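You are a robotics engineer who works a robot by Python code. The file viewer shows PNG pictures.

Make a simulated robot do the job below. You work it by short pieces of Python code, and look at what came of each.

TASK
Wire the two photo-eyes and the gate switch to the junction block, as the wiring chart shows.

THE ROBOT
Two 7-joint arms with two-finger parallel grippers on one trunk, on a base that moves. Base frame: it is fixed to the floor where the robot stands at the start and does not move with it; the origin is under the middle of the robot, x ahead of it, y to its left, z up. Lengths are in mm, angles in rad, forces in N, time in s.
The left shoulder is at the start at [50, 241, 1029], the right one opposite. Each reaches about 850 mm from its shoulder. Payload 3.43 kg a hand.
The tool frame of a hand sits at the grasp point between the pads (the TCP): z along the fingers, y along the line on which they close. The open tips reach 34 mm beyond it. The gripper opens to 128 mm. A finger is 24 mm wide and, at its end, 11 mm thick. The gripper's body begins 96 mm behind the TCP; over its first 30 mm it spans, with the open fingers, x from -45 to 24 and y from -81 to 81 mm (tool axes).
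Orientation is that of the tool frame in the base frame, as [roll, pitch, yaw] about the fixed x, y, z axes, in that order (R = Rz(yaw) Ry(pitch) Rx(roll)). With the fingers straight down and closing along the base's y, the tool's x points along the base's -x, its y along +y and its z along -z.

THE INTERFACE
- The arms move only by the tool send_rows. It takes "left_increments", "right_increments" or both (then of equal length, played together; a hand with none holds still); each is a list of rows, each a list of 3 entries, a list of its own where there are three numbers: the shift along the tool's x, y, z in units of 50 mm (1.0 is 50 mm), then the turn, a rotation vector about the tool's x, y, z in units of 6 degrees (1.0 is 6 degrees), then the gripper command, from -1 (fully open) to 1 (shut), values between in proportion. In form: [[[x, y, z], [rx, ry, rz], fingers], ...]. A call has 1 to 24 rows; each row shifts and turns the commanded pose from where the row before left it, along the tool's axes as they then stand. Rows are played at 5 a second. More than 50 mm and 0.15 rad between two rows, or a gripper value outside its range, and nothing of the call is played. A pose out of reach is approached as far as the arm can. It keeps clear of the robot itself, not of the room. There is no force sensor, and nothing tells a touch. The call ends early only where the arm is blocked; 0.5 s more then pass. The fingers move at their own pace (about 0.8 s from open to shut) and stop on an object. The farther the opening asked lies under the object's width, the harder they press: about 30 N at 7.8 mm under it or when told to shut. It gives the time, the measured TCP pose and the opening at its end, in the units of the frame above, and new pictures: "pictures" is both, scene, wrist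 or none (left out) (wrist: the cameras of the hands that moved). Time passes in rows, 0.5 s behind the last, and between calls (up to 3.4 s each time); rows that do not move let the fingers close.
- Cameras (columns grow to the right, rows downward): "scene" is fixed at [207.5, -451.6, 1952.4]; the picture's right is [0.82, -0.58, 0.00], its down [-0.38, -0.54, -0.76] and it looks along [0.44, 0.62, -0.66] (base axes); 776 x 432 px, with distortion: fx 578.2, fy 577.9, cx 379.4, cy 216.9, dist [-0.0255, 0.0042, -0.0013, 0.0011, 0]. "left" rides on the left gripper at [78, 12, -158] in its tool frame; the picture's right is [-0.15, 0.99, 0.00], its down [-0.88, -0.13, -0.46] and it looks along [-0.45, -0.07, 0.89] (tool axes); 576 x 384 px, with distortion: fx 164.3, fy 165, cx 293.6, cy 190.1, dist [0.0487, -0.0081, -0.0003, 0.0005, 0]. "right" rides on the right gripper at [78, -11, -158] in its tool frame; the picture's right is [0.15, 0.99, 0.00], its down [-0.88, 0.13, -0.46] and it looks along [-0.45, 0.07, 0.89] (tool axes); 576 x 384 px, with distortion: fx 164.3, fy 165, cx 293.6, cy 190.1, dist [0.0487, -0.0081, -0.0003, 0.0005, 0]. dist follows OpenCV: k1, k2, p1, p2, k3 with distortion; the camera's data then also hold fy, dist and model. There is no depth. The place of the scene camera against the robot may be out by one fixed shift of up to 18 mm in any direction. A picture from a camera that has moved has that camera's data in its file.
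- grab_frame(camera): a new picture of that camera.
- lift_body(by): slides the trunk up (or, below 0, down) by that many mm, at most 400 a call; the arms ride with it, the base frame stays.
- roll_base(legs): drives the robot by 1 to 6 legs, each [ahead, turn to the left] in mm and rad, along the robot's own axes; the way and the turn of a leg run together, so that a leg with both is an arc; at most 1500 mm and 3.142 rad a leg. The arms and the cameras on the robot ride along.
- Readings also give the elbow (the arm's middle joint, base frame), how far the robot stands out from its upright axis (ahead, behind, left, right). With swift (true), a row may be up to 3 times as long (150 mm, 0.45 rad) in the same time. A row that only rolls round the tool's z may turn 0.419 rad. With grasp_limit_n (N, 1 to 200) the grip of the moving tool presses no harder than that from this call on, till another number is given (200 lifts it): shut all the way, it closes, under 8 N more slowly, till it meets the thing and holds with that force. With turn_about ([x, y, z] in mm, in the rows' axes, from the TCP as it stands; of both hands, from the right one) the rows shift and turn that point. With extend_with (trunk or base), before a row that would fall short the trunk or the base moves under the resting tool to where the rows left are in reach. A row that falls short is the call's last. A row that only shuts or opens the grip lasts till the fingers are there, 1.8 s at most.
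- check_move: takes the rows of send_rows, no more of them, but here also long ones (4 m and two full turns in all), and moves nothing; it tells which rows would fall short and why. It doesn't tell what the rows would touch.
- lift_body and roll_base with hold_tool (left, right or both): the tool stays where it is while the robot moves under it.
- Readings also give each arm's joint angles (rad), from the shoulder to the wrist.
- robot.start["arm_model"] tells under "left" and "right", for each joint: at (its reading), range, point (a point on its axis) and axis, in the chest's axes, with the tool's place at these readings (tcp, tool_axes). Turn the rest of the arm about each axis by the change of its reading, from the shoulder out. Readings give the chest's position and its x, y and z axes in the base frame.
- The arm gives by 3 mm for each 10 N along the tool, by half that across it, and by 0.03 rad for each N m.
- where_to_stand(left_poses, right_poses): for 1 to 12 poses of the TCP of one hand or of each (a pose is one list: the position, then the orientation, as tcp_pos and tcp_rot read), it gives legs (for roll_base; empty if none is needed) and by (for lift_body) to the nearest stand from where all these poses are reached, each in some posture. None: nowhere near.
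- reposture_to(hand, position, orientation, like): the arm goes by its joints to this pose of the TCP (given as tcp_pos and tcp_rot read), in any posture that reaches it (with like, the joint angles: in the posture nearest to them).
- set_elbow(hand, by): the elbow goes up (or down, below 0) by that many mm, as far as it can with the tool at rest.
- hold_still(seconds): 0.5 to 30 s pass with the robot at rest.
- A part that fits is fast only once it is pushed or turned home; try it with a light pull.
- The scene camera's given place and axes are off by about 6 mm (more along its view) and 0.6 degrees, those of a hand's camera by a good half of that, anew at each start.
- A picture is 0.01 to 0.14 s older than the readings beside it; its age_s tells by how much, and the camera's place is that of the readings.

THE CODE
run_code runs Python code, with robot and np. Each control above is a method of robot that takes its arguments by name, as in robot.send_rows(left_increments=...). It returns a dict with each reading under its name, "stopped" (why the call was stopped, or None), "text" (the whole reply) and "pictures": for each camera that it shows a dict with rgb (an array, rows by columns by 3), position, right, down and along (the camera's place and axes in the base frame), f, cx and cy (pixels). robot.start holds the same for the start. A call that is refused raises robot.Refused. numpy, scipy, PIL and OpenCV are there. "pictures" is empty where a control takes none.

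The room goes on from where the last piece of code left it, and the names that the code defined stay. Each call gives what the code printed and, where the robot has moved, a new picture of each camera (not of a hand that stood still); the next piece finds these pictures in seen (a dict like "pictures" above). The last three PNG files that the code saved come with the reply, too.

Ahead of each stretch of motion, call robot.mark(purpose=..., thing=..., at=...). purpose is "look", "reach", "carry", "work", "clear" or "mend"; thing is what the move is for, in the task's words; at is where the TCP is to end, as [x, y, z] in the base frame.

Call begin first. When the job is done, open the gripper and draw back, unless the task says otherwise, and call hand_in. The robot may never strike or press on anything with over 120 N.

Request:
begin()

```text
The code runs in /workdir/runs/start0.
time: 0.0
left_tcp_pos: [449.5, 413.7, 1070.1]
left_tcp_rot: [-3.141, -0.001, -3.141]
left_opening: 128.1
left_joint angles: [-0.433, 2.358, 0.614, 1.267, 2.241, -1.791, 0.183]
left_elbow: [160.5, 453.4, 1229.4]
right_tcp_pos: [369.2, -53.6, 1061.8]
right_tcp_rot: [-3.141, 0.0, 3.139]
right_opening: 128.0
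right_joint angles: [2.011, 0.309, -1.225, 1.58, -1.101, 2.011, -1.688]
right_elbow: [322.3, -319.3, 1162.3]
trunk travel left (down, up): [-200.0, 201.0]
robot x, y, heading: [0.0, -4.0, -0.002]
stands out: [493.0, 280.0, 523.0, 384.0]
chest position: [0.6, 0.2, 1028.7]
chest axes: [[1.0, 0.0, 0.0], [0.0, 1.0, 0.0], [0.0, 0.0, 1.0]]
at 0 s; pictures: scene, right, left
```

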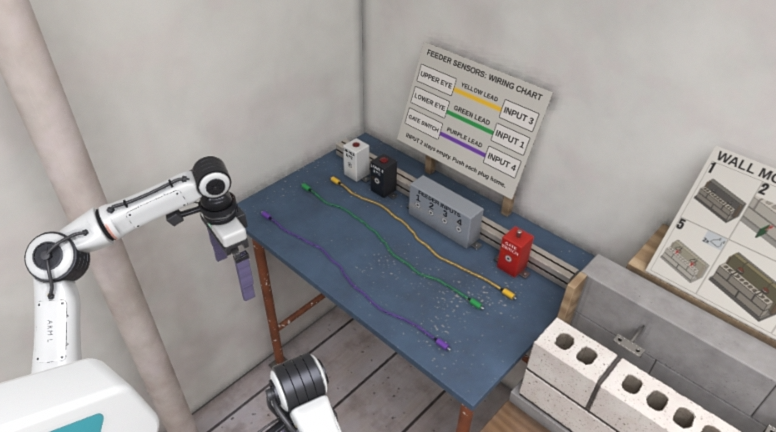

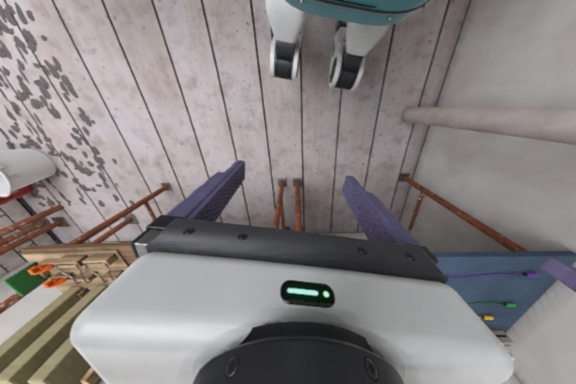

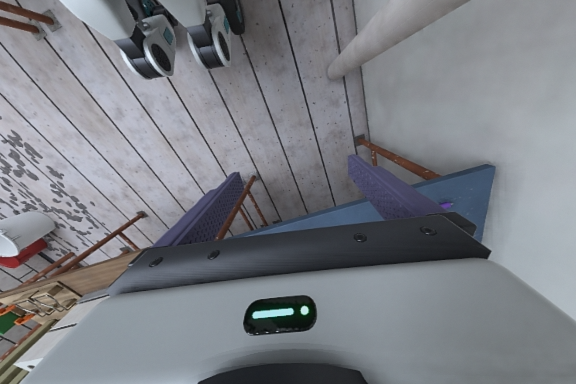

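```python
from PIL import Image
import cv2, json
s=robot.start
print(s.keys())
for k,v in s.items():
    if k not in('pictures','text'): print(k,v)
for c,p in s['pictures'].items():
    print(c,{k:v for k,v in p.items() if k!='rgb'})
im=s['pictures']['scene']['rgb']
Image.fromarray(im[30:290,320:580]).resize((1300,1300),Image.BICUBIC).save('a.png')
Image.fromarray(im[150:380,230:560]).resize((1320,920),Image.BICUBIC).save('b.png')
```

```text
dict_keys(['stopped', 'text', 'time', 'left_tcp_pos', 'left_tcp_rot', 'left_opening', 'left_joint angles', 'left_elbow', 'right_tcp_pos', 'right_tcp_rot', 'right_opening', 'right_joint angles', 'right_elbow', 'trunk travel left (down, up)', 'robot x, y, heading', 'stands out', 'chest position', 'chest axes', 'pictures', 'arm_model'])
stopped None
time 0.0
left_tcp_pos [449.5, 413.7, 1070.1]
left_tcp_rot [-3.141, -0.001, -3.141]
left_opening 128.1
left_joint angles [-0.433, 2.358, 0.614, 1.267, 2.241, -1.791, 0.183]
left_elbow [160.5, 453.4, 1229.4]
right_tcp_pos [369.2, -53.6, 1061.8]
right_tcp_rot [-3.141, 0.0, 3.139]
right_opening 128.0
right_joint angles [2.011, 0.309, -1.225, 1.58, -1.101, 2.011, -1.688]
right_elbow [322.3, -319.3, 1162.3]
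trunk travel left (down, up) [-200.0, 201.0]
robot x, y, heading [0.0, -4.0, -0.002]
stands out [493.0, 280.0, 523.0, 384.0]
chest position [0.6, 0.2, 1028.7]
chest axes [[1.0, 0.0, 0.0], [0.0, 1.0, 0.0], [0.0, 0.0, 1.0]]
arm_model {'left': {'at': [-0.43249, 2.35811, 0.61418, 1.26693, 2.2403, -1.79053, 0.18378], 'range': [[-1.15192, 2.96706], [-0.40143, 2.56563], [-2.56563, 2.56563], [0.03491, 2.51327], [-2.86234, 2.86234], [-2.00713, 2.00713], [-3.00197, 3.00197]], 'point': [[50.0, 176.8, 0.0], [50.0, 241.2, 0.0], [77.6, 306.8, 59.8], [160.3, 451.8, 199.9], [252.6, 450.6, 233.0], [448.4, 414.2, 277.4], [448.4, 414.2, 222.4]], 'axis': [[0.0, -1.0, 0.0], [0.9079, 0.0, -0.4192], [-0.297, -0.7057, -0.6432], [0.2814, 0.579, -0.7652], [-0.9595, 0.1783, -0.218], [-0.1827, -0.9832, -0.0001], [-0.0001, -0.0001, 1.0]], 'slides': [False, False, False, False, False, False, False], 'tcp': [448.4, 414.2, 41.4], 'tool_axes': [[-1.0, -0.0001, -0.0001], [-0.0001, 1.0, 0.0001], [0.0001, 0.0001, -1.0]]}, 'right': {'at': [2.01027, 0.30857, -1.22505, 1.5797, -1.10095, 2.00992, -1.68738], 'range': [[-1.15192, 2.96706], [-0.40143, 2.56563], [-2.56563, 2.56563], [0.03491, 2.51327], [-2.86234, 2.86234], [-2.00713, 2.00713], [-3.00197, 3.00197]], 'point': [[50.0, -176.7, 0.0], [50.0, -241.1, 0.0], [130.2, -269.4, 37.7], [319.6, -317.4, 134.2], [347.1, -237.0, 183.2], [368.9, -53.6, 269.8], [368.8, -53.6, 214.8]], 'axis': [[0.0, -1.0, 0.0], [0.4254, 0.0, -0.905], [0.8623, -0.3037, 0.4053], [-0.4934, -0.323, 0.8076], [0.1067, 0.899, 0.4247], [-0.9931, 0.1175, 0.0009], [-0.001, -0.0004, -1.0]], 'slides': [False, False, False, False, False, False, False], 'tcp': [368.6, -53.7, 33.8], 'tool_axes': [[-1.0, 0.0012, 0.001], [0.0012, 1.0, -0.0004], [-0.001, -0.0004, -1.0]]}}
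scene {'position': array([ 207.5, -451.6, 1952.4]), 'right': array([ 0.8167, -0.577 ,  0.    ]), 'down': array([-0.3781, -0.5352, -0.7554]), 'along': array([ 0.4359,  0.6169, -0.6553]), 'f': 578.2, 'cx': 379.4, 'cy': 216.9, 'fy': 577.9, 'dist': array([-0.0255,  0.0042, -0.0013,  0.0011,  0.    ]), 'model': 'radial', 'age_s': 0.058}
right {'position': array([ 291. ,  -64.9, 1221.2]), 'right': array([-1.453e-01,  9.894e-01,  2.000e-04]), 'down': array([0.8811, 0.1292, 0.4549]), 'along': array([ 0.4501,  0.0662, -0.8905]), 'f': 164.3, 'cx': 293.6, 'cy': 190.1, 'fy': 165.0, 'dist': array([ 0.0487, -0.0081, -0.0003,  0.0005,  0.    ]), 'model': 'radial', 'age_s': 0.029}
left {'position': array([ 371.5,  424.7, 1229.4]), 'right': array([1.471e-01, 9.891e-01, 2.000e-04]), 'down': array([ 0.881 , -0.1311,  0.4546]), 'along': array([ 0.4496, -0.0667, -0.8907]), 'f': 164.3, 'cx': 293.6, 'cy': 190.1, 'fy': 165.0, 'dist': array([ 0.0487, -0.0081, -0.0003,  0.0005,  0.    ]), 'model': 'radial', 'age_s': 0.044}
at 0 s; pictures: a.png, b.png
```

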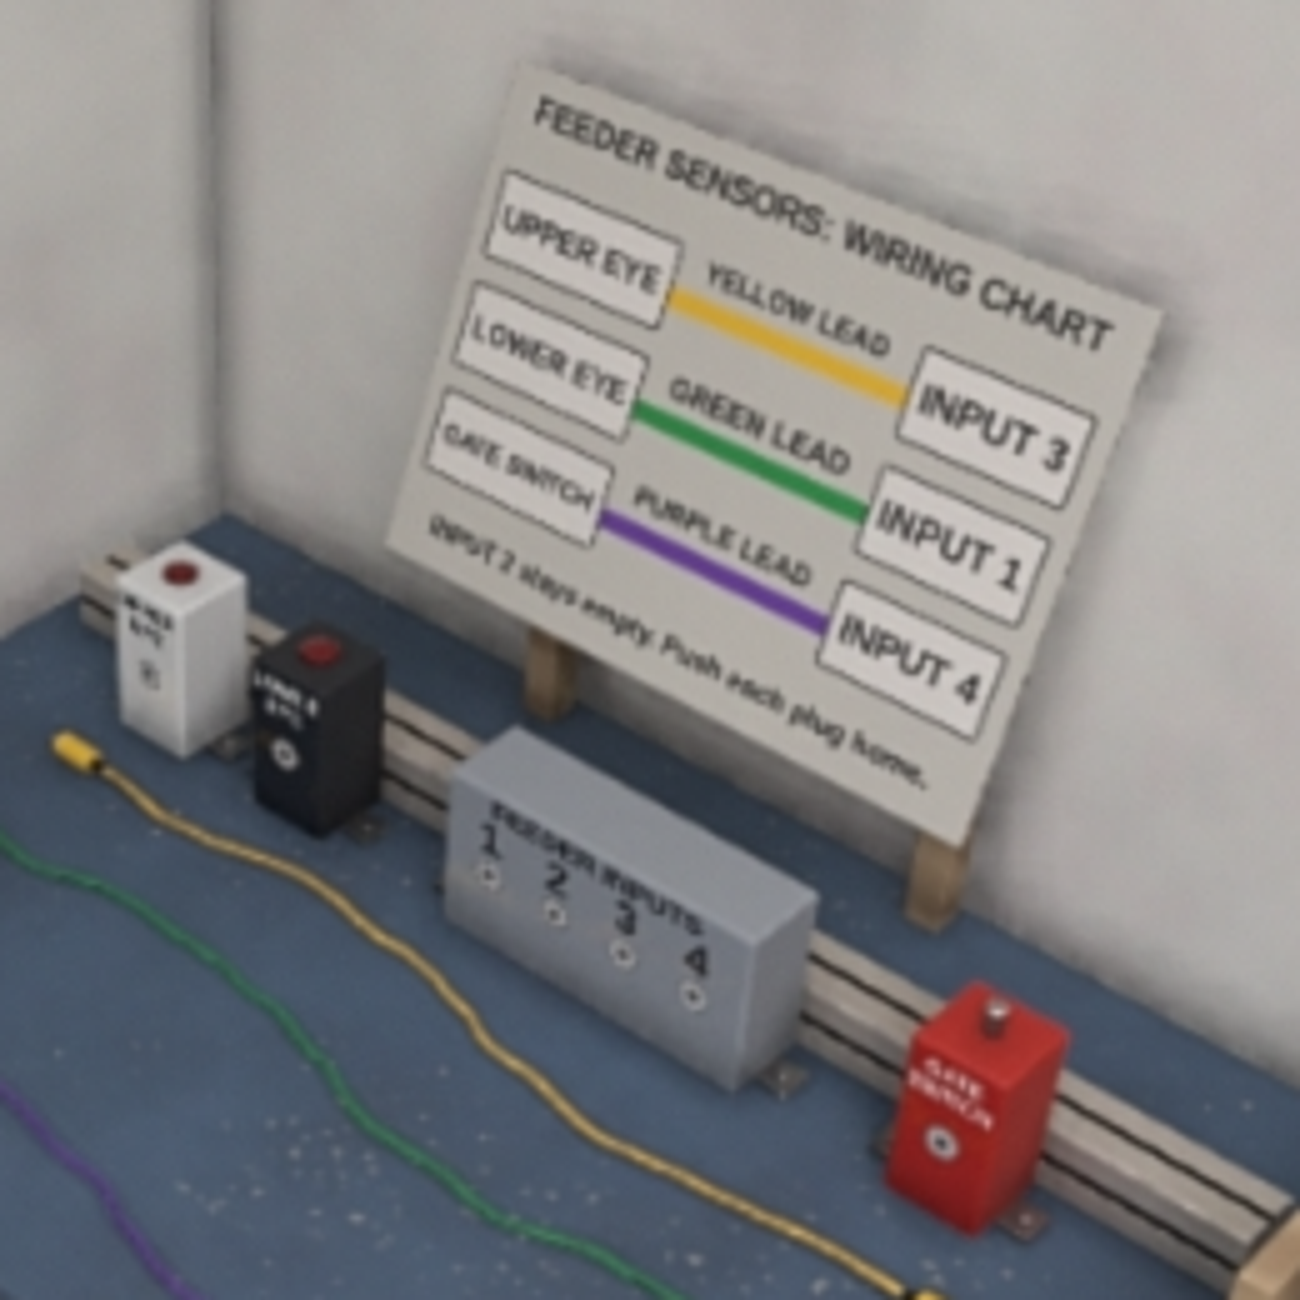

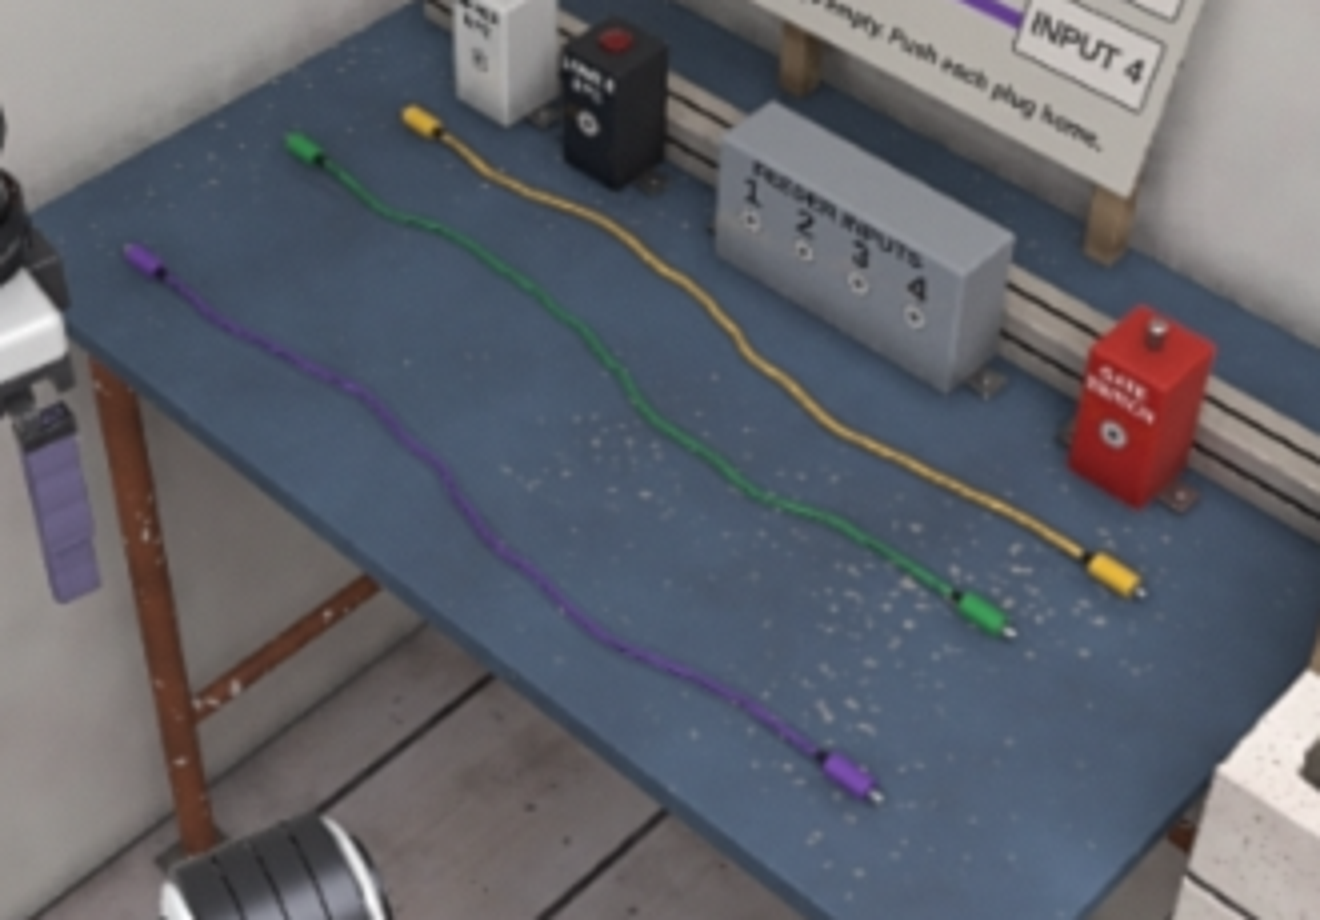

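```python
from scipy.spatial.transform import Rotation as Rot
from scipy.optimize import least_squares
def K(c): return np.array([[c['f'],0,c['cx']],[0,c.get('fy',c['f']),c['cy']],[0,0,1.]])
def Rc(c):
    M=np.array([c['right'],c['down'],c['along']],float).T
    u,_,vt=np.linalg.svd(M); return u@vt
def ray(c,uv):
    p=cv2.undistortPointsIter(np.array([[uv]],float),K(c),np.array(c['dist'],float),None,None,(3,100,1e-9))[0,0]
    d=Rc(c)@np.array([p[0],p[1],1]); return np.array(c['position'],float),d/np.linalg.norm(d)
def proj(c,P):
    P=np.atleast_2d(np.array(P,float)); q=(P-c['position'])@Rc(c)
    uv,_=cv2.projectPoints(q,np.zeros(3),np.zeros(3),K(c),np.array(c['dist'],float)); return uv[:,0].squeeze()
def onplane(c,uv,val,ax=2):
    o,d=ray(c,uv); return o+d*(val-o[ax])/d[ax]
def tri(obs):
    A=np.zeros((3,3));b=np.zeros(3)
    rs=[ray(c,uv) for c,uv in obs]
    for o,d in rs:
        M=np.eye(3)-np.outer(d,d);A+=M;b+=M@o
    P=np.linalg.solve(A,b)
    return P,[float(np.linalg.norm(np.cross(P-o,d))) for o,d in rs]
def avg(cam,n=6):
    fr=[robot.grab_frame(camera=cam)['pictures'][cam] for i in range(n)]
    c=dict(fr[-1]); c['rgb']=np.clip(np.mean([f['rgb'].astype(float) for f in fr],0)+.5,0,255).astype(np.uint8); return c
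from PIL import ImageDraw
def crop(c,x0,y0,x1,y1,z,name,pts=None,step=10,gam=1.0):
    im=c['rgb']
    if gam!=1: im=(255*(im/255.)**gam).astype(np.uint8)
    I=Image.fromarray(im).crop((x0,y0,x1,y1)).resize(((x1-x0)*z,(y1-y0)*z),Image.BICUBIC)
    d=ImageDraw.Draw(I)
    for x in range((x0//step+1)*step,x1,step):
        X=(x-x0+.5)*z; d.line([X,0,X,8],fill=(255,255,0)); d.text((X+2,8),str(x),fill=(255,255,0))
    for y in range((y0//step+1)*step,y1,step):
        Y=(y-y0+.5)*z; d.line([0,Y,8,Y],fill=(255,255,0)); d.text((10,Y-5),str(y),fill=(255,255,0))
    if pts is not None:
        for p in np.atleast_2d(pts):
            X=(p[0]-x0+.5)*z;Y=(p[1]-y0+.5)*z; d.ellipse([X-2,Y-2,X+2,Y+2],fill=(255,0,255))
    if name: I.save(name)
    return I
S0=avg('scene',10);R0=avg('right',8);L0=avg('left',8)
crop(S0,230,120,420,250,7,'a.png')
crop(R0,400,230,576,370,7,'b.png')
crop(L0,330,120,520,250,6,'c.png')
```

```text
at 0 s; pictures: a.png, b.png, c.png
```

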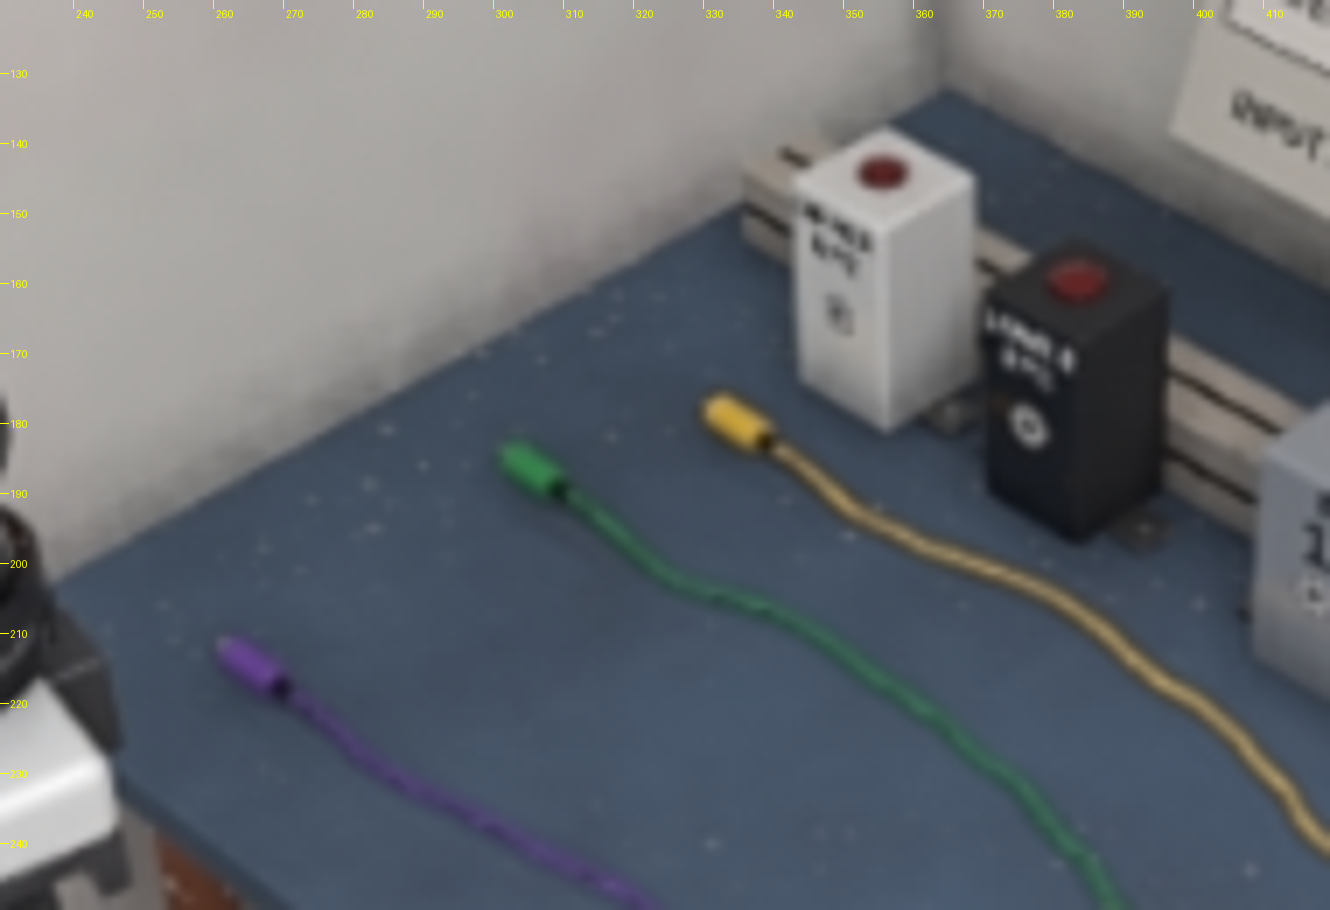

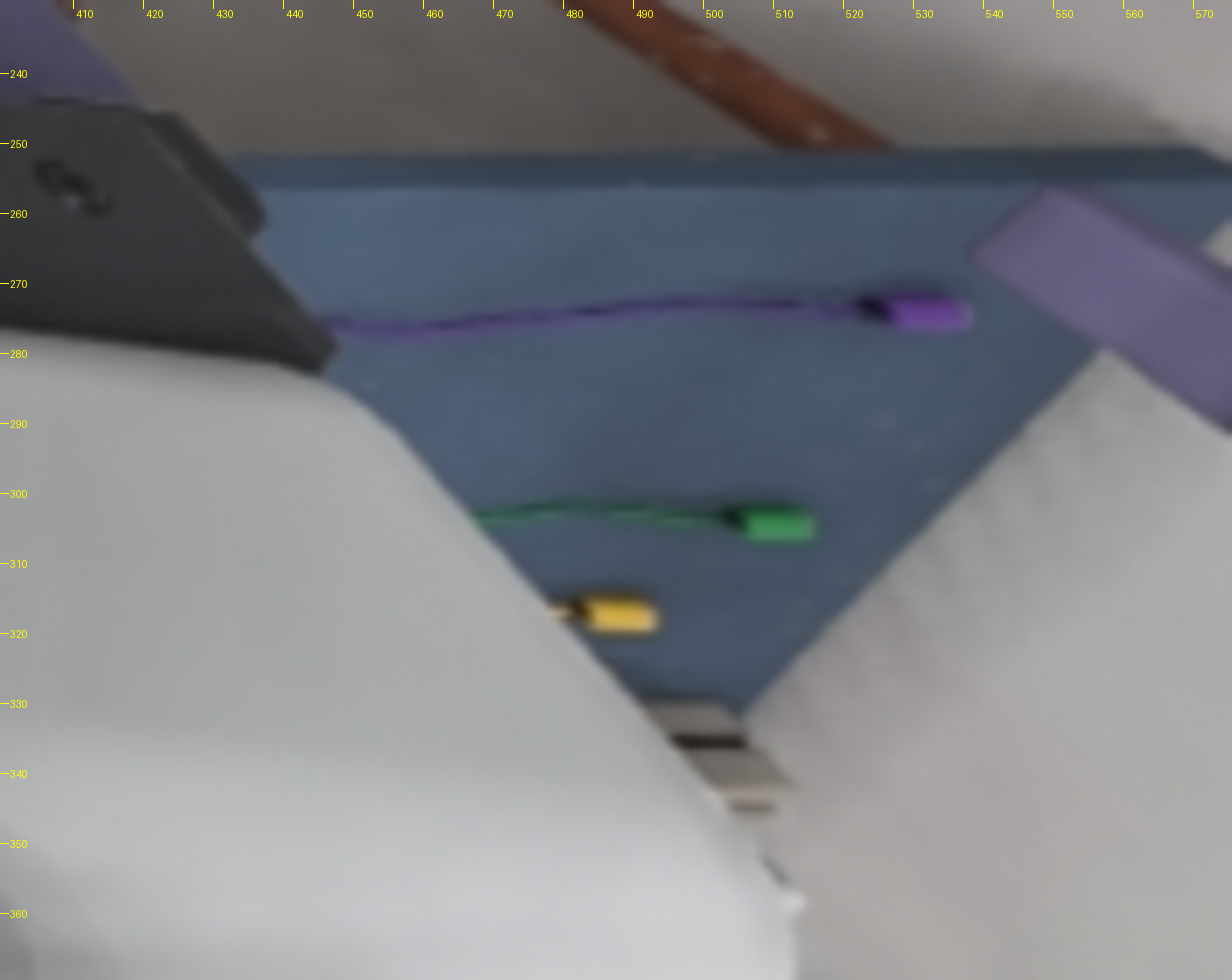

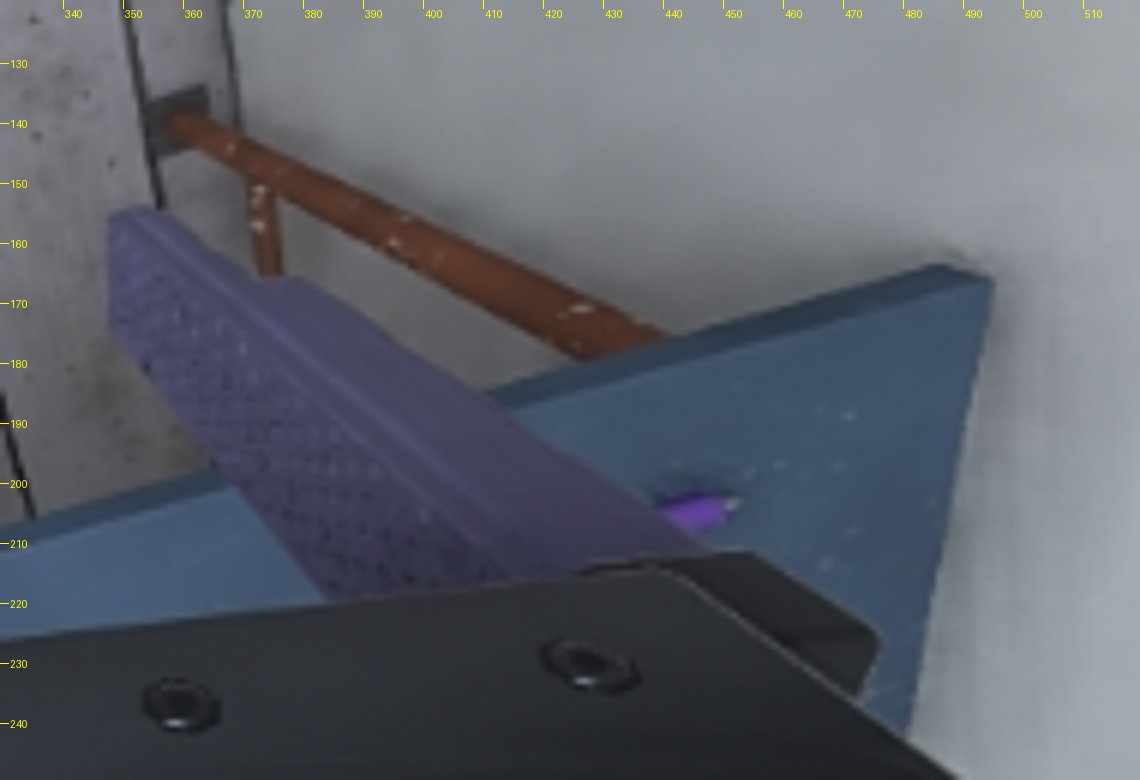

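```python
np.set_printoptions(precision=1,suppress=True,linewidth=150)
print(tri([(S0,(265,214.3)),(R0,(532.3,274.3))]))
print(tri([(S0,(265,214.3)),(R0,(532.3,274.3)),(L0,(444.5,205))]))
print(tri([(R0,(532.3,274.3)),(L0,(444.5,205))]))
print(tri([(S0,(305.3,186.3)),(R0,(510.7,304.6))]))
print(tri([(S0,(334.7,179.6)),(R0,(488.3,317.3))]))
crop(S0,400,160,560,310,8,'a.png')
crop(S0,400,250,600,420,6,'b.png')
```

```text
(array([690.8, 820.6, 819. ]), [4.946557215222388, 4.9465572152223904])
(array([686.3, 809.4, 824.6]), [6.4656180664659395, 4.450579994301389, 3.072317799684165])
(array([688.7, 808.3, 821.9]), [1.937237709094446, 1.9372377090945099])
(array([855.4, 864.6, 822.8]), [5.010101050813517, 5.010101050813759])
(array([949.2, 839.2, 823.6]), [4.945433104692856, 4.945433104693002])
at 0 s; pictures: a.png, b.png
```

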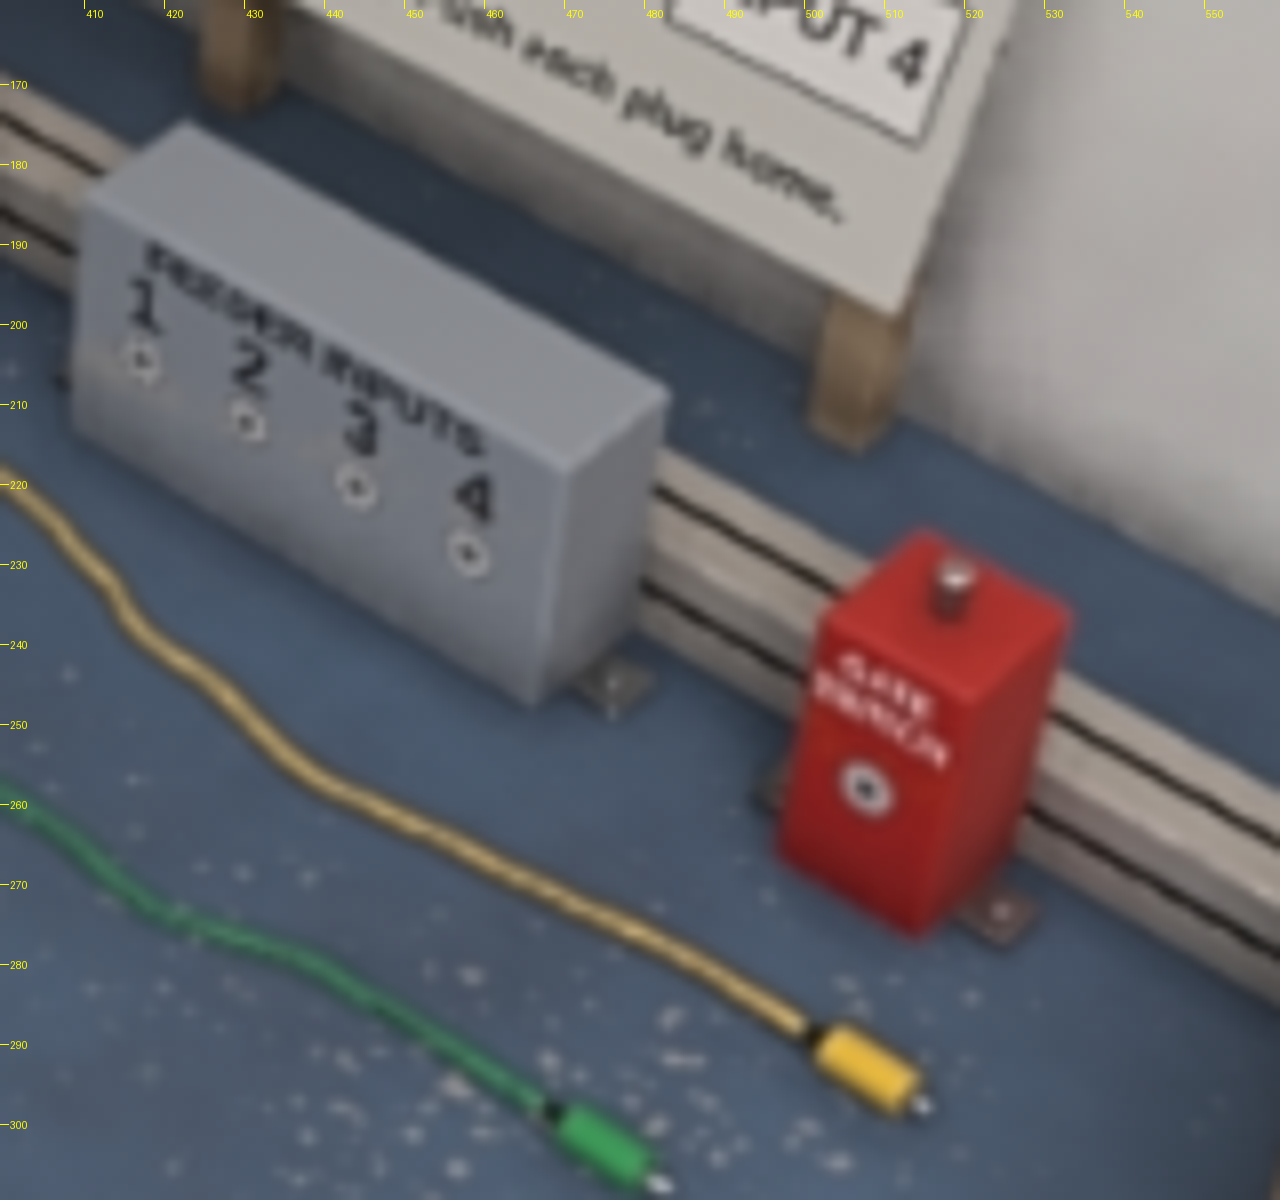

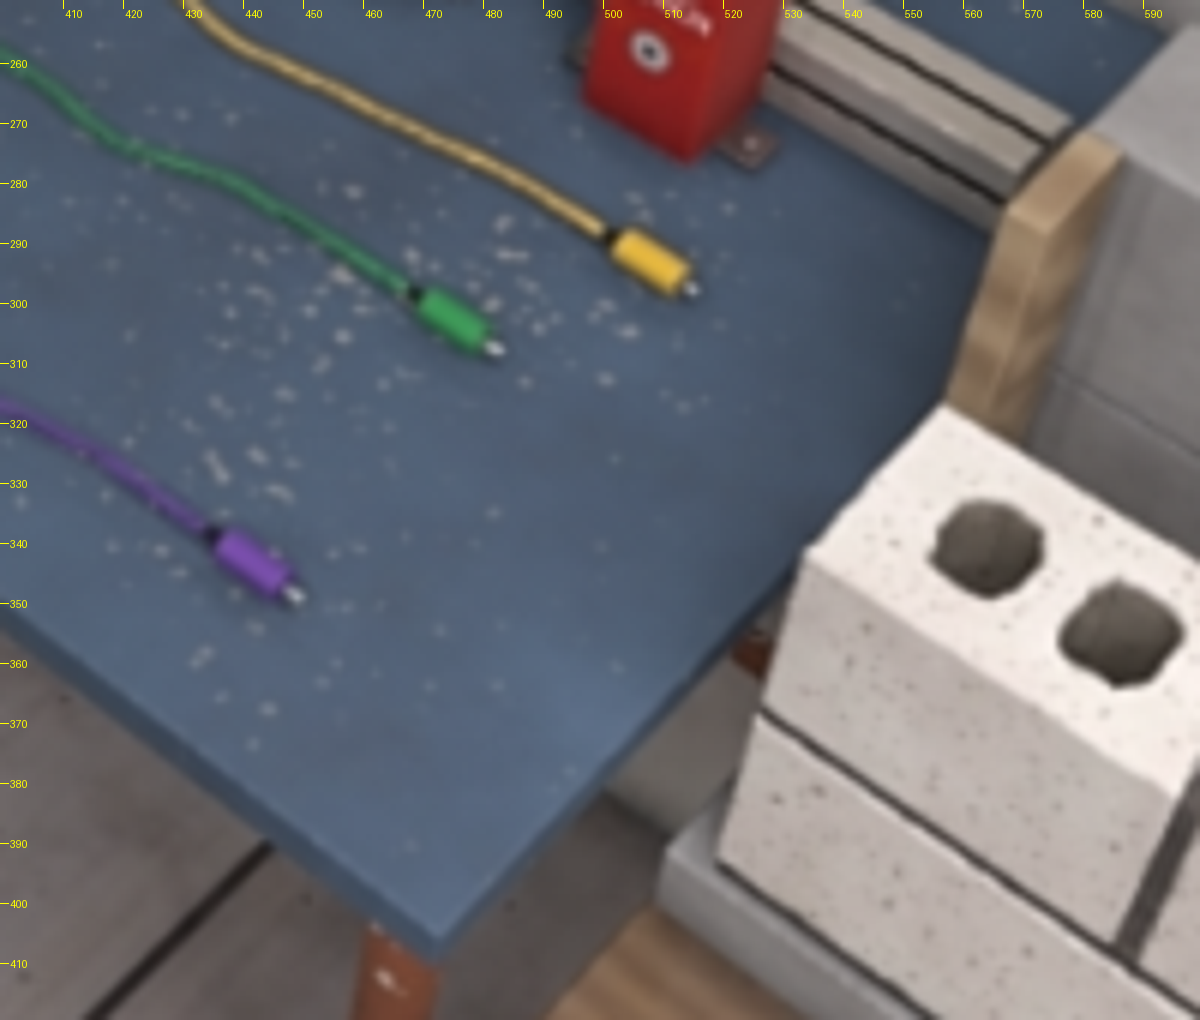

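```python
ZT=813
for n,uv in dict(cornerFR=(472,404.5),cornerBL=(365,132.5),leftedge=(238,203),front=(247,230),rightedge=(530,342),
  whiteFL=(343.7,174),whiteFR=(356,181.3),blackFL=(370.5,189.7),blackFR=(383.3,197.2),blackBR=(395.5,190),jFL=(408.3,213.3),jFR=(466,248),jBR=(478.7,239),redFL=(496.5,266.5),redFR=(514.3,277),redBR=(526,267.5)).items():
    print(n,onplane(S0,uv,ZT))
for n,uv in dict(yL=(334.7,179.6),gL=(305.3,186.3),pL=(265,214.3),yR=(508,293.2),gR=(475,303),pR=(441.7,343.3),yRtip=(515.5,298),yRboot=(500,288.7),gRtip=(483,308),gRboot=(467.5,298),pRtip=(449.5,349),pRboot=(434,338)).items():
    print(n,onplane(S0,uv,ZT+8))
print(onplane(L0,(494.5,166.5),ZT),onplane(L0,(412,187.5),ZT),onplane(L0,(481,240),ZT))
socks=dict(U=(349.2,164.4),Lo=(376.4,180.4),I1=(417.1,204.2),I2=(430.2,212.2),I3=(443.9,220.2),I4=(458,228.4),G=(507.7,257.9))
for x in (1000,1010,1020):
    print(x,{k:onplane(S0,v,x,0) for k,v in socks.items()})
# top-down mosaic
def ortho(c,z,x0,x1,y0,y1,s=1.0):
    xs=np.arange(x1,x0,-s);ys=np.arange(y1,y0,-s)
    X,Y=np.meshgrid(xs,ys,indexing='ij');P=np.stack([X,Y,np.full_like(X,z,dtype=float)],-1).reshape(-1,3)
    uv=proj(c,P).reshape(len(xs),len(ys),2).astype(np.float32)
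    I=Image.fromarray(cv2.remap(c['rgb'],uv[...,0],uv[...,1],cv2.INTER_CUBIC));d=ImageDraw.Draw(I)
    st=100 if s>=.6 else (20 if s>=.15 else 10)
    for x in range(int(x0//st+1)*st,int(x1),st): d.line([0,(x1-x)/s,10,(x1-x)/s],fill='yellow');d.text((12,(x1-x)/s-5),str(x),fill='yellow')
    for y in range(int(y0//st+1)*st,int(y1),st): d.line([(y1-y)/s,0,(y1-y)/s,10],fill='yellow');d.text(((y1-y)/s+2,12),str(y),fill='yellow')
    return I
ortho(S0,ZT+5,500,1300,-150,1100).save('a.png')
```

```text
cornerFR [768.4  -9.6 813. ]
cornerBL [1191.7 1031.8  813. ]
leftedge [645.2 927.6 813. ]
front [613.9 797.3 813. ]
rightedge [995.9  35.1 813. ]
whiteFL [993.8 864.8 813. ]
whiteFR [1005.1  808.5  813. ]
blackFL [1018.5  745.3  813. ]
blackFR [1029.7  690.9  813. ]
blackBR [1082.5  698.2  813. ]
jFL [1046.5  584.2  813. ]
jFR [1088.1  369.7  813. ]
jBR [1142.9  376.5  813. ]
redFL [1107.5  266.6  813. ]
redFR [1119.1  210.2  813. ]
redBR [1170.7  217.1  813. ]
yL [948.3 846.9 821. ]
gL [853.2 871.  821. ]
pL [686.  821.7 821. ]
yR [1058.  174.  821.]
gR [965.6 198.9 821. ]
pR [815.5 151.2 821. ]
yRtip [1062.1  151.   821. ]
yRboot [1052.1  197.4  821. ]
gRtip [970.9 174.9 821. ]
gRboot [961.3 222.5 821. ]
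pRtip [819.9 127.8 821. ]
pRboot [810.4 173.9 821. ]
[590.6 905.5 813. ] [621.9 717.9 813. ] [845.1 956.5 813. ]
1000 {'U': array([1000. ,  837.9,  865. ]), 'Lo': array([1000. ,  685.7,  895.4]), 'I1': array([1000. ,  490.1,  934.9]), 'I2': array([1000. ,  433.8,  945.1]), 'I3': array([1000. ,  378.1,  956.4]), 'I4': array([1000. ,  323.9,  967.5]), 'G': array([1000. ,  153.4, 1000.7])}
1010 {'U': array([1010. ,  854.2,  851.3]), 'Lo': array([1010. ,  700.1,  882. ]), 'I1': array([1010. ,  501.9,  922. ]), 'I2': array([1010. ,  445. ,  932.4]), 'I3': array([1010. ,  388.6,  943.8]), 'I4': array([1010. ,  333.7,  955.1]), 'G': array([1010. ,  161.1,  988.7])}
1020 {'U': array([1020. ,  870.4,  837.6]), 'Lo': array([1020. ,  714.4,  868.7]), 'I1': array([1020. ,  513.8,  909.2]), 'I2': array([1020. ,  456.2,  919.6]), 'I3': array([1020. ,  399.1,  931.2]), 'I4': array([1020. ,  343.5,  942.6]), 'G': array([1020. ,  168.7,  976.7])}
at 0 s; pictures: a.png
```

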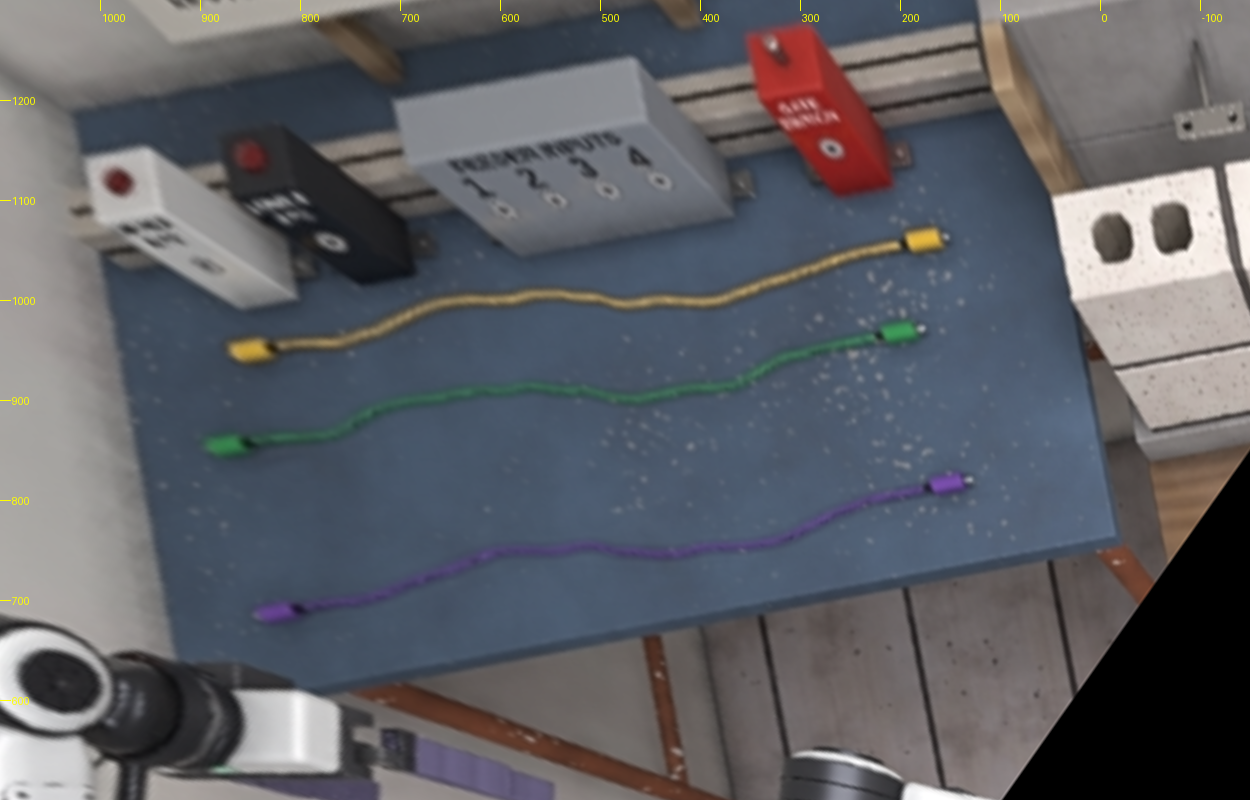

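```python
TH=0.189
def Rz(a): return Rot.from_euler('z',a).as_matrix()
def T2B(p): return Rz(TH)@np.array(p,float)
def B2T(p): return Rz(-TH)@np.array(p,float)
print('pole',B2T(onplane(L0,(335,72),0)),B2T(onplane(R0,(409,114),0)))
print('pole edges',B2T(onplane(L0,(330,64),0)),B2T(onplane(L0,(338,80),0)))
print('wall floor',B2T(onplane(L0,(353,20),0)),B2T(onplane(L0,(366,120),0)),B2T(onplane(R0,(455,40),0)),B2T(onplane(S0,(310,336),0)),B2T(onplane(S0,(200,412),0)))
print('table L',B2T(onplane(L0,(494.5,166.5),ZT)),B2T(onplane(L0,(481,240),ZT)))
print('legs',B2T(onplane(L0,(359,140),0)),B2T(onplane(L0,(253,177),0)),B2T(onplane(R0,(297,182),0)),B2T(onplane(R0,(283,183),0)))
print('wheels',onplane(R0,(284,78),50),onplane(R0,(346,88),50),onplane(L0,(160,75),50),onplane(L0,(215,66),50))
print('teal',tri([(R0,(350,24)),(L0,(240,15))]))
UF=B2T([1046.5,584.2,0])[0];print('UF',UF)
def onU(c,uv,u):
    o,d=ray(c,uv);o=B2T(o);d=B2T(d);return o+d*(u-o[0])/d[0]
for k,v in socks.items(): print(k,onU(S0,v,UF))
print('tops',onU(S0,(356,153),UF),onU(S0,(470,218),UF),onU(S0,(520.5,246.5),UF))
for n,uv in dict(yL=(334.7,179.6),gL=(305.3,186.3),pL=(265,214.3),yR=(508,293.2),gR=(475,303),pR=(441.7,343.3)).items(): print(n,B2T(onplane(S0,uv,ZT+8)))
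print('chart post',B2T(onplane(S0,(506,216),ZT)),B2T(onplane(S0,(429,173),ZT)))
for z in (850,900,950,1000,1050): print(z,B2T(onplane(S0,(534,341),z)),B2T(onplane(S0,(557,317),z)),B2T(onplane(S0,(519,393),z)),B2T(onplane(S0,(567,284),z)))
Image.fromarray(S0['rgb']).resize((1552,864),Image.BICUBIC).save('a.png')
Image.fromarray(R0['rgb']).resize((1152,768),Image.BICUBIC).save('b.png')
Image.fromarray(L0['rgb']).resize((1152,768),Image.BICUBIC).save('c.png')
r=robot.check_move(left_increments=[[[-2,0,1],[0,0,0],-1]]);print(r)
```

```text
pole [366.6 639.7   0. ] [369.3 639.4   0. ]
pole edges [319.4 619.8   0. ] [411.5 648.8   0. ]
wall floor [181.9 775.7   0. ] [696.3 781.6   0. ] [ 16.7 777.7   0. ] [992.5 761.    0. ] [475.5 789.9   0. ]
table L [750.3 778.4 813. ] [1009.7  780.7  813. ]
legs [812.  717.8   0. ] [ 817.7 -129.3    0. ] [ 824.4 -114.3    0. ] [ 828.4 -228.8    0. ]
wheels [ 165.3 -140.1   50. ] [161.6 233.1  50. ] [ 120.1 -316.8   50. ] [120.    9.6  50. ]
teal (array([-122.1,  191.4,  -69.9]), [20.79051035559981, 20.790510355599853])
UF 1137.622183518255
U [1137.6  632.9  867.1]
Lo [1137.6  511.6  867. ]
I1 [1137.6  344.9  867.4]
I2 [1137.6  294.6  866.2]
I3 [1137.6  243.7  866.4]
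I4 [1137.6  193.   866.7]
G [1137.6   26.   865.6]
tops [1137.6  599.5  927.2] [1137.6  158.7  926.1] [1137.6   -2.5  926.6]
yL [1090.5  653.6  821. ]
gL [1001.7  695.2  821. ]
pL [828.1 678.1 821. ]
yR [1071.9  -27.9  821. ]
gR [985.8  13.9 821. ]
pR [829.4  -4.7 821. ]
chart post [1332.5  156.6  813. ] [1337.4  464.2  813. ]
850 [ 965.6 -168.5  850. ] [1065.8 -169.7  850. ] [ 824.8 -220.9  850. ] [1178.8 -131.2  850. ]
900 [ 927.2 -182.8  900. ] [1022.8 -183.9  900. ] [ 792.8 -232.8  900. ] [1130.7 -147.2  900. ]
950 [ 888.8 -197.   950. ] [ 979.9 -198.1  950. ] [ 760.7 -244.7  950. ] [1082.6 -163.1  950. ]
1000 [ 850.4 -211.3 1000. ] [ 936.9 -212.3 1000. ] [ 728.7 -256.5 1000. ] [1034.6 -179.  1000. ]
1050 [ 812.  -225.5 1050. ] [ 894.  -226.5 1050. ] [ 696.7 -268.4 1050. ] [ 986.5 -195.  1050. ]
{'stopped': None, 'text': 'every row is in reach', 'every row is in reach': '', 'pictures': {}}
at 0 s; pictures: scene, a.png, b.png, c.png
```

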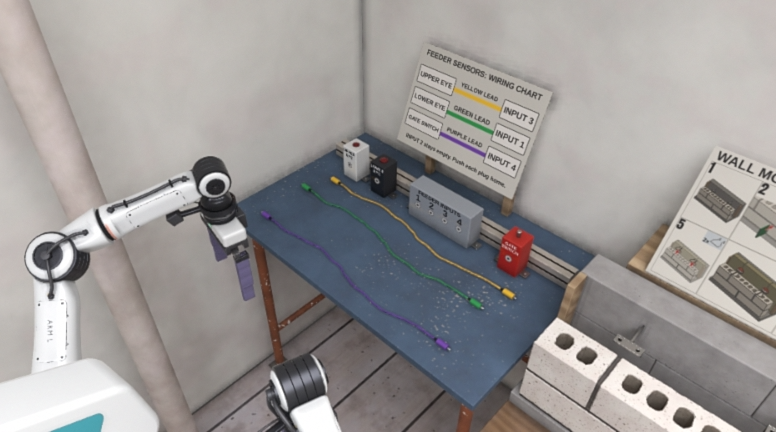

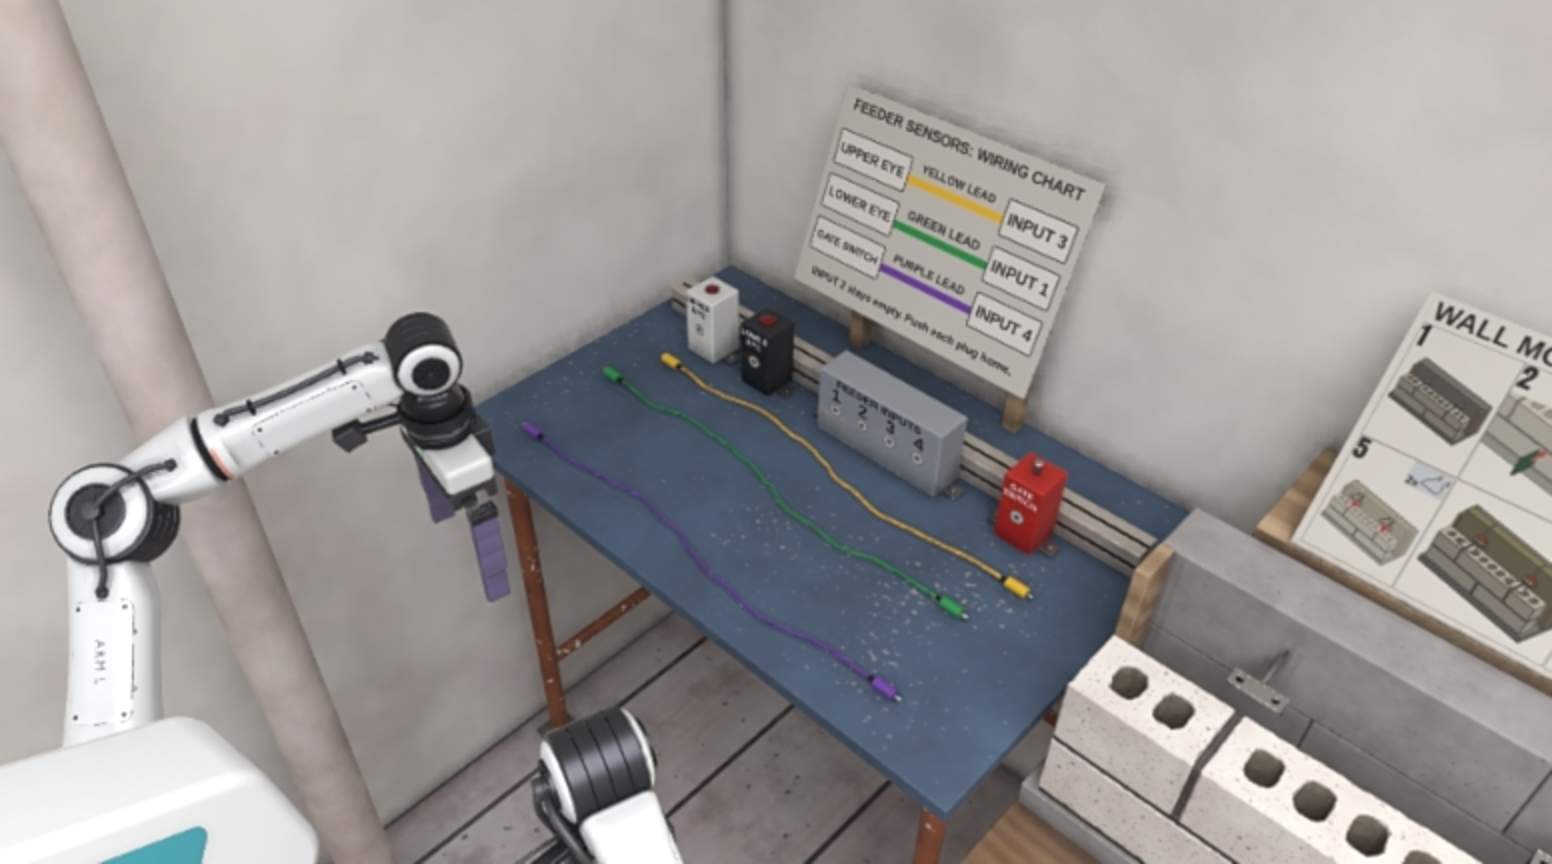

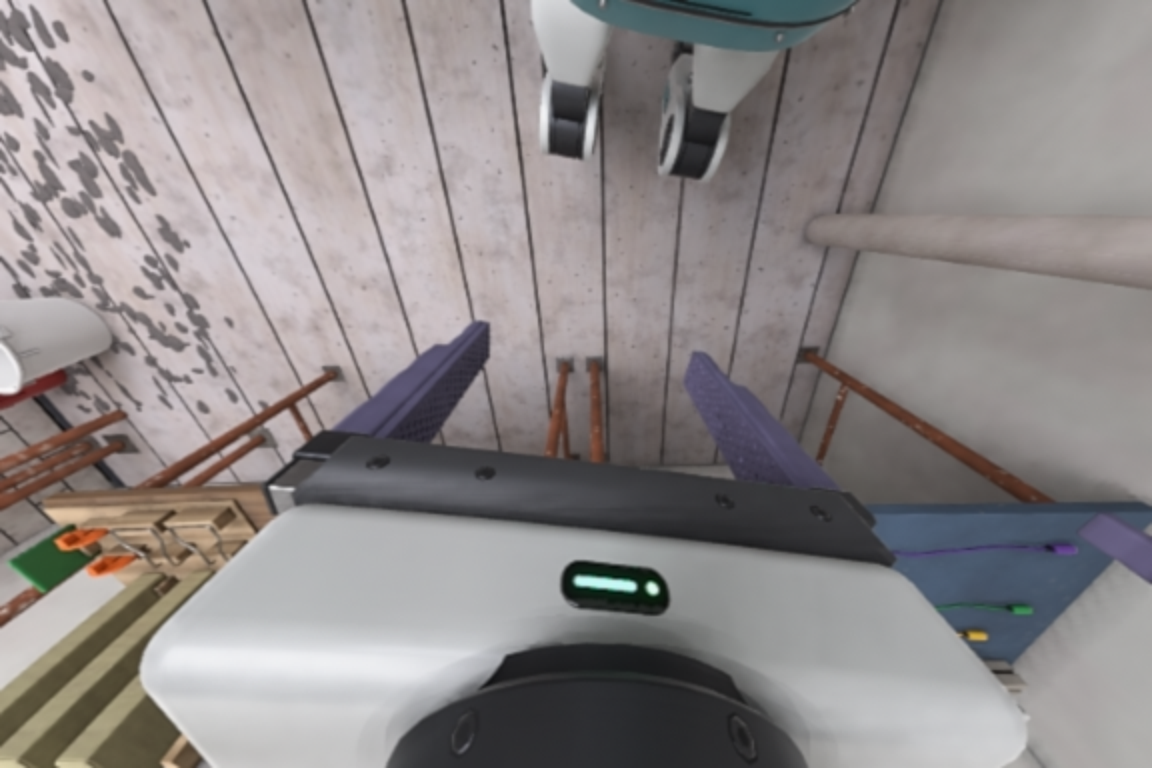

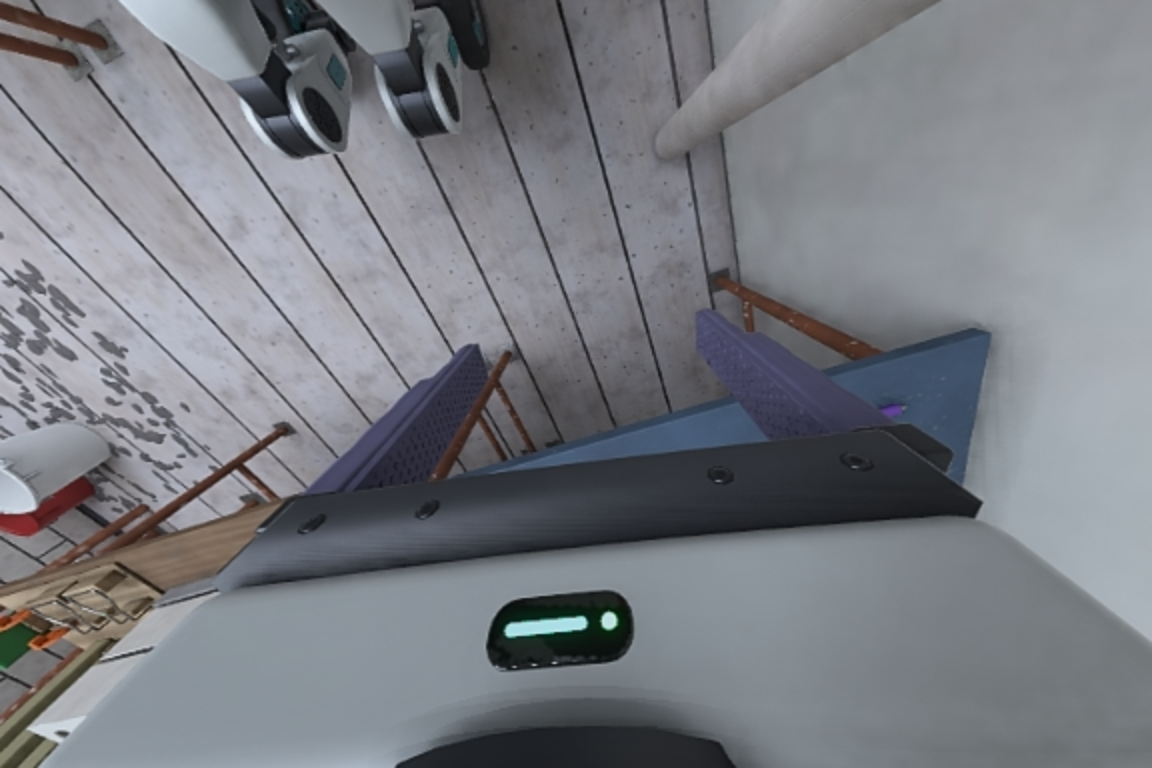

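```python
AM=robot.start['arm_model']
def fk(h,q):
    m=AM[h];R=np.eye(3);t=np.zeros(3);pts=[]
    for i in range(7):
        p=np.array(m['point'][i]);a=np.array(m['axis'][i]);a=a/np.linalg.norm(a)
        pts.append(R@p+t)
        Ri=Rot.from_rotvec(a*(q[i]-m['at'][i])).as_matrix()
        t=R@(p-Ri@p)+t;R=R@Ri
    return R@np.array(m['tcp'])+t,R@np.array(m['tool_axes']).T,np.array(pts)
def toolR(yaw,tilt):
    f=np.array([np.cos(yaw),np.sin(yaw),0]);up=np.array([0,0,1.])
    z=f*np.sin(tilt)-up*np.cos(tilt);x=-(f*np.cos(tilt)+up*np.sin(tilt))
    return np.array([x,np.cross(z,x),z]).T
def ik(h,P,R,q0,w=1.0):
    lo,hi=np.array(AM[h]['range']).T
    q0=np.clip(np.array(q0,float),lo+1e-3,hi-1e-3)
    def f(q):
        p,r,_=fk(h,q);return np.r_[p-P,300*Rot.from_matrix(r@R.T).as_rotvec(),w*(q-q0)]
    s=least_squares(f,q0,bounds=(lo,hi));return s.x,np.linalg.norm(s.fun[:6])
np.set_printoptions(precision=2,suppress=True,linewidth=170)
for h in('left','right'):
    q=np.array(AM[h]['at']);q[3]=.035;print(h,np.linalg.norm(fk(h,q)[2][5]-fk(h,q)[2][1]))
    print(fk(h,np.zeros(7)))
# pole check
I=[]
for c in (S0,R0,L0):
    P=np.array([T2B([368,640,z]) for z in np.arange(0,1500,50)])
    uv=proj(c,P);I.append(crop(c,0,0,576,384,1,None,uv,step=100))
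W=Image.new('RGB',(1152,768));W.paste(I[0],(0,0));W.paste(I[1],(576,0));W.paste(I[2],(0,384));W.save('a.png')
for uv in [(0,75),(50,40),(85,250),(120,235),(150,420),(192,412)]:
    o,d=ray(S0,uv);o=B2T(o);d=B2T(d);n=np.array([-d[1],d[0]])/np.hypot(*d[:2]);print(uv,n@(np.array([368,640])-o[:2]))
```

```text
left 610.6073879051465
(array([  49.7 ,  241.24, -846.  ]), array([[-1., -0., -0.],
       [-0.,  1.,  0.],
       [ 0.,  0., -1.]]), array([[  50.  ,  176.8 ,    0.  ],
       [  50.  ,  241.2 ,    0.  ],
       [  49.98,  241.21,  -92.96],
       [  69.96,  241.19, -309.97],
       [  49.9 ,  241.25, -405.96],
       [  49.77,  241.25, -610.  ],
       [  49.75,  241.25, -665.  ]]))
right 610.6477257144451
(array([  49.89, -241.23, -846.04]), array([[-1.,  0., -0.],
       [ 0.,  1.,  0.],
       [ 0.,  0., -1.]]), array([[  50.  , -176.7 ,    0.  ],
       [  50.  , -241.1 ,    0.  ],
       [  50.  , -241.15,  -93.03],
       [  69.95, -241.15, -310.03],
       [  49.93, -241.18, -406.06],
       [  49.94, -241.15, -610.04],
       [  49.92, -241.2 , -665.04]]))
(0, 75) -47.4369099998942
(50, 40) 50.70322356290733
(85, 250) -40.77266038576695
(120, 235) 39.698323695884596
(150, 420) -78.1293244289068
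(192, 412) 40.753618589913415
at 0 s; pictures: a.png
```

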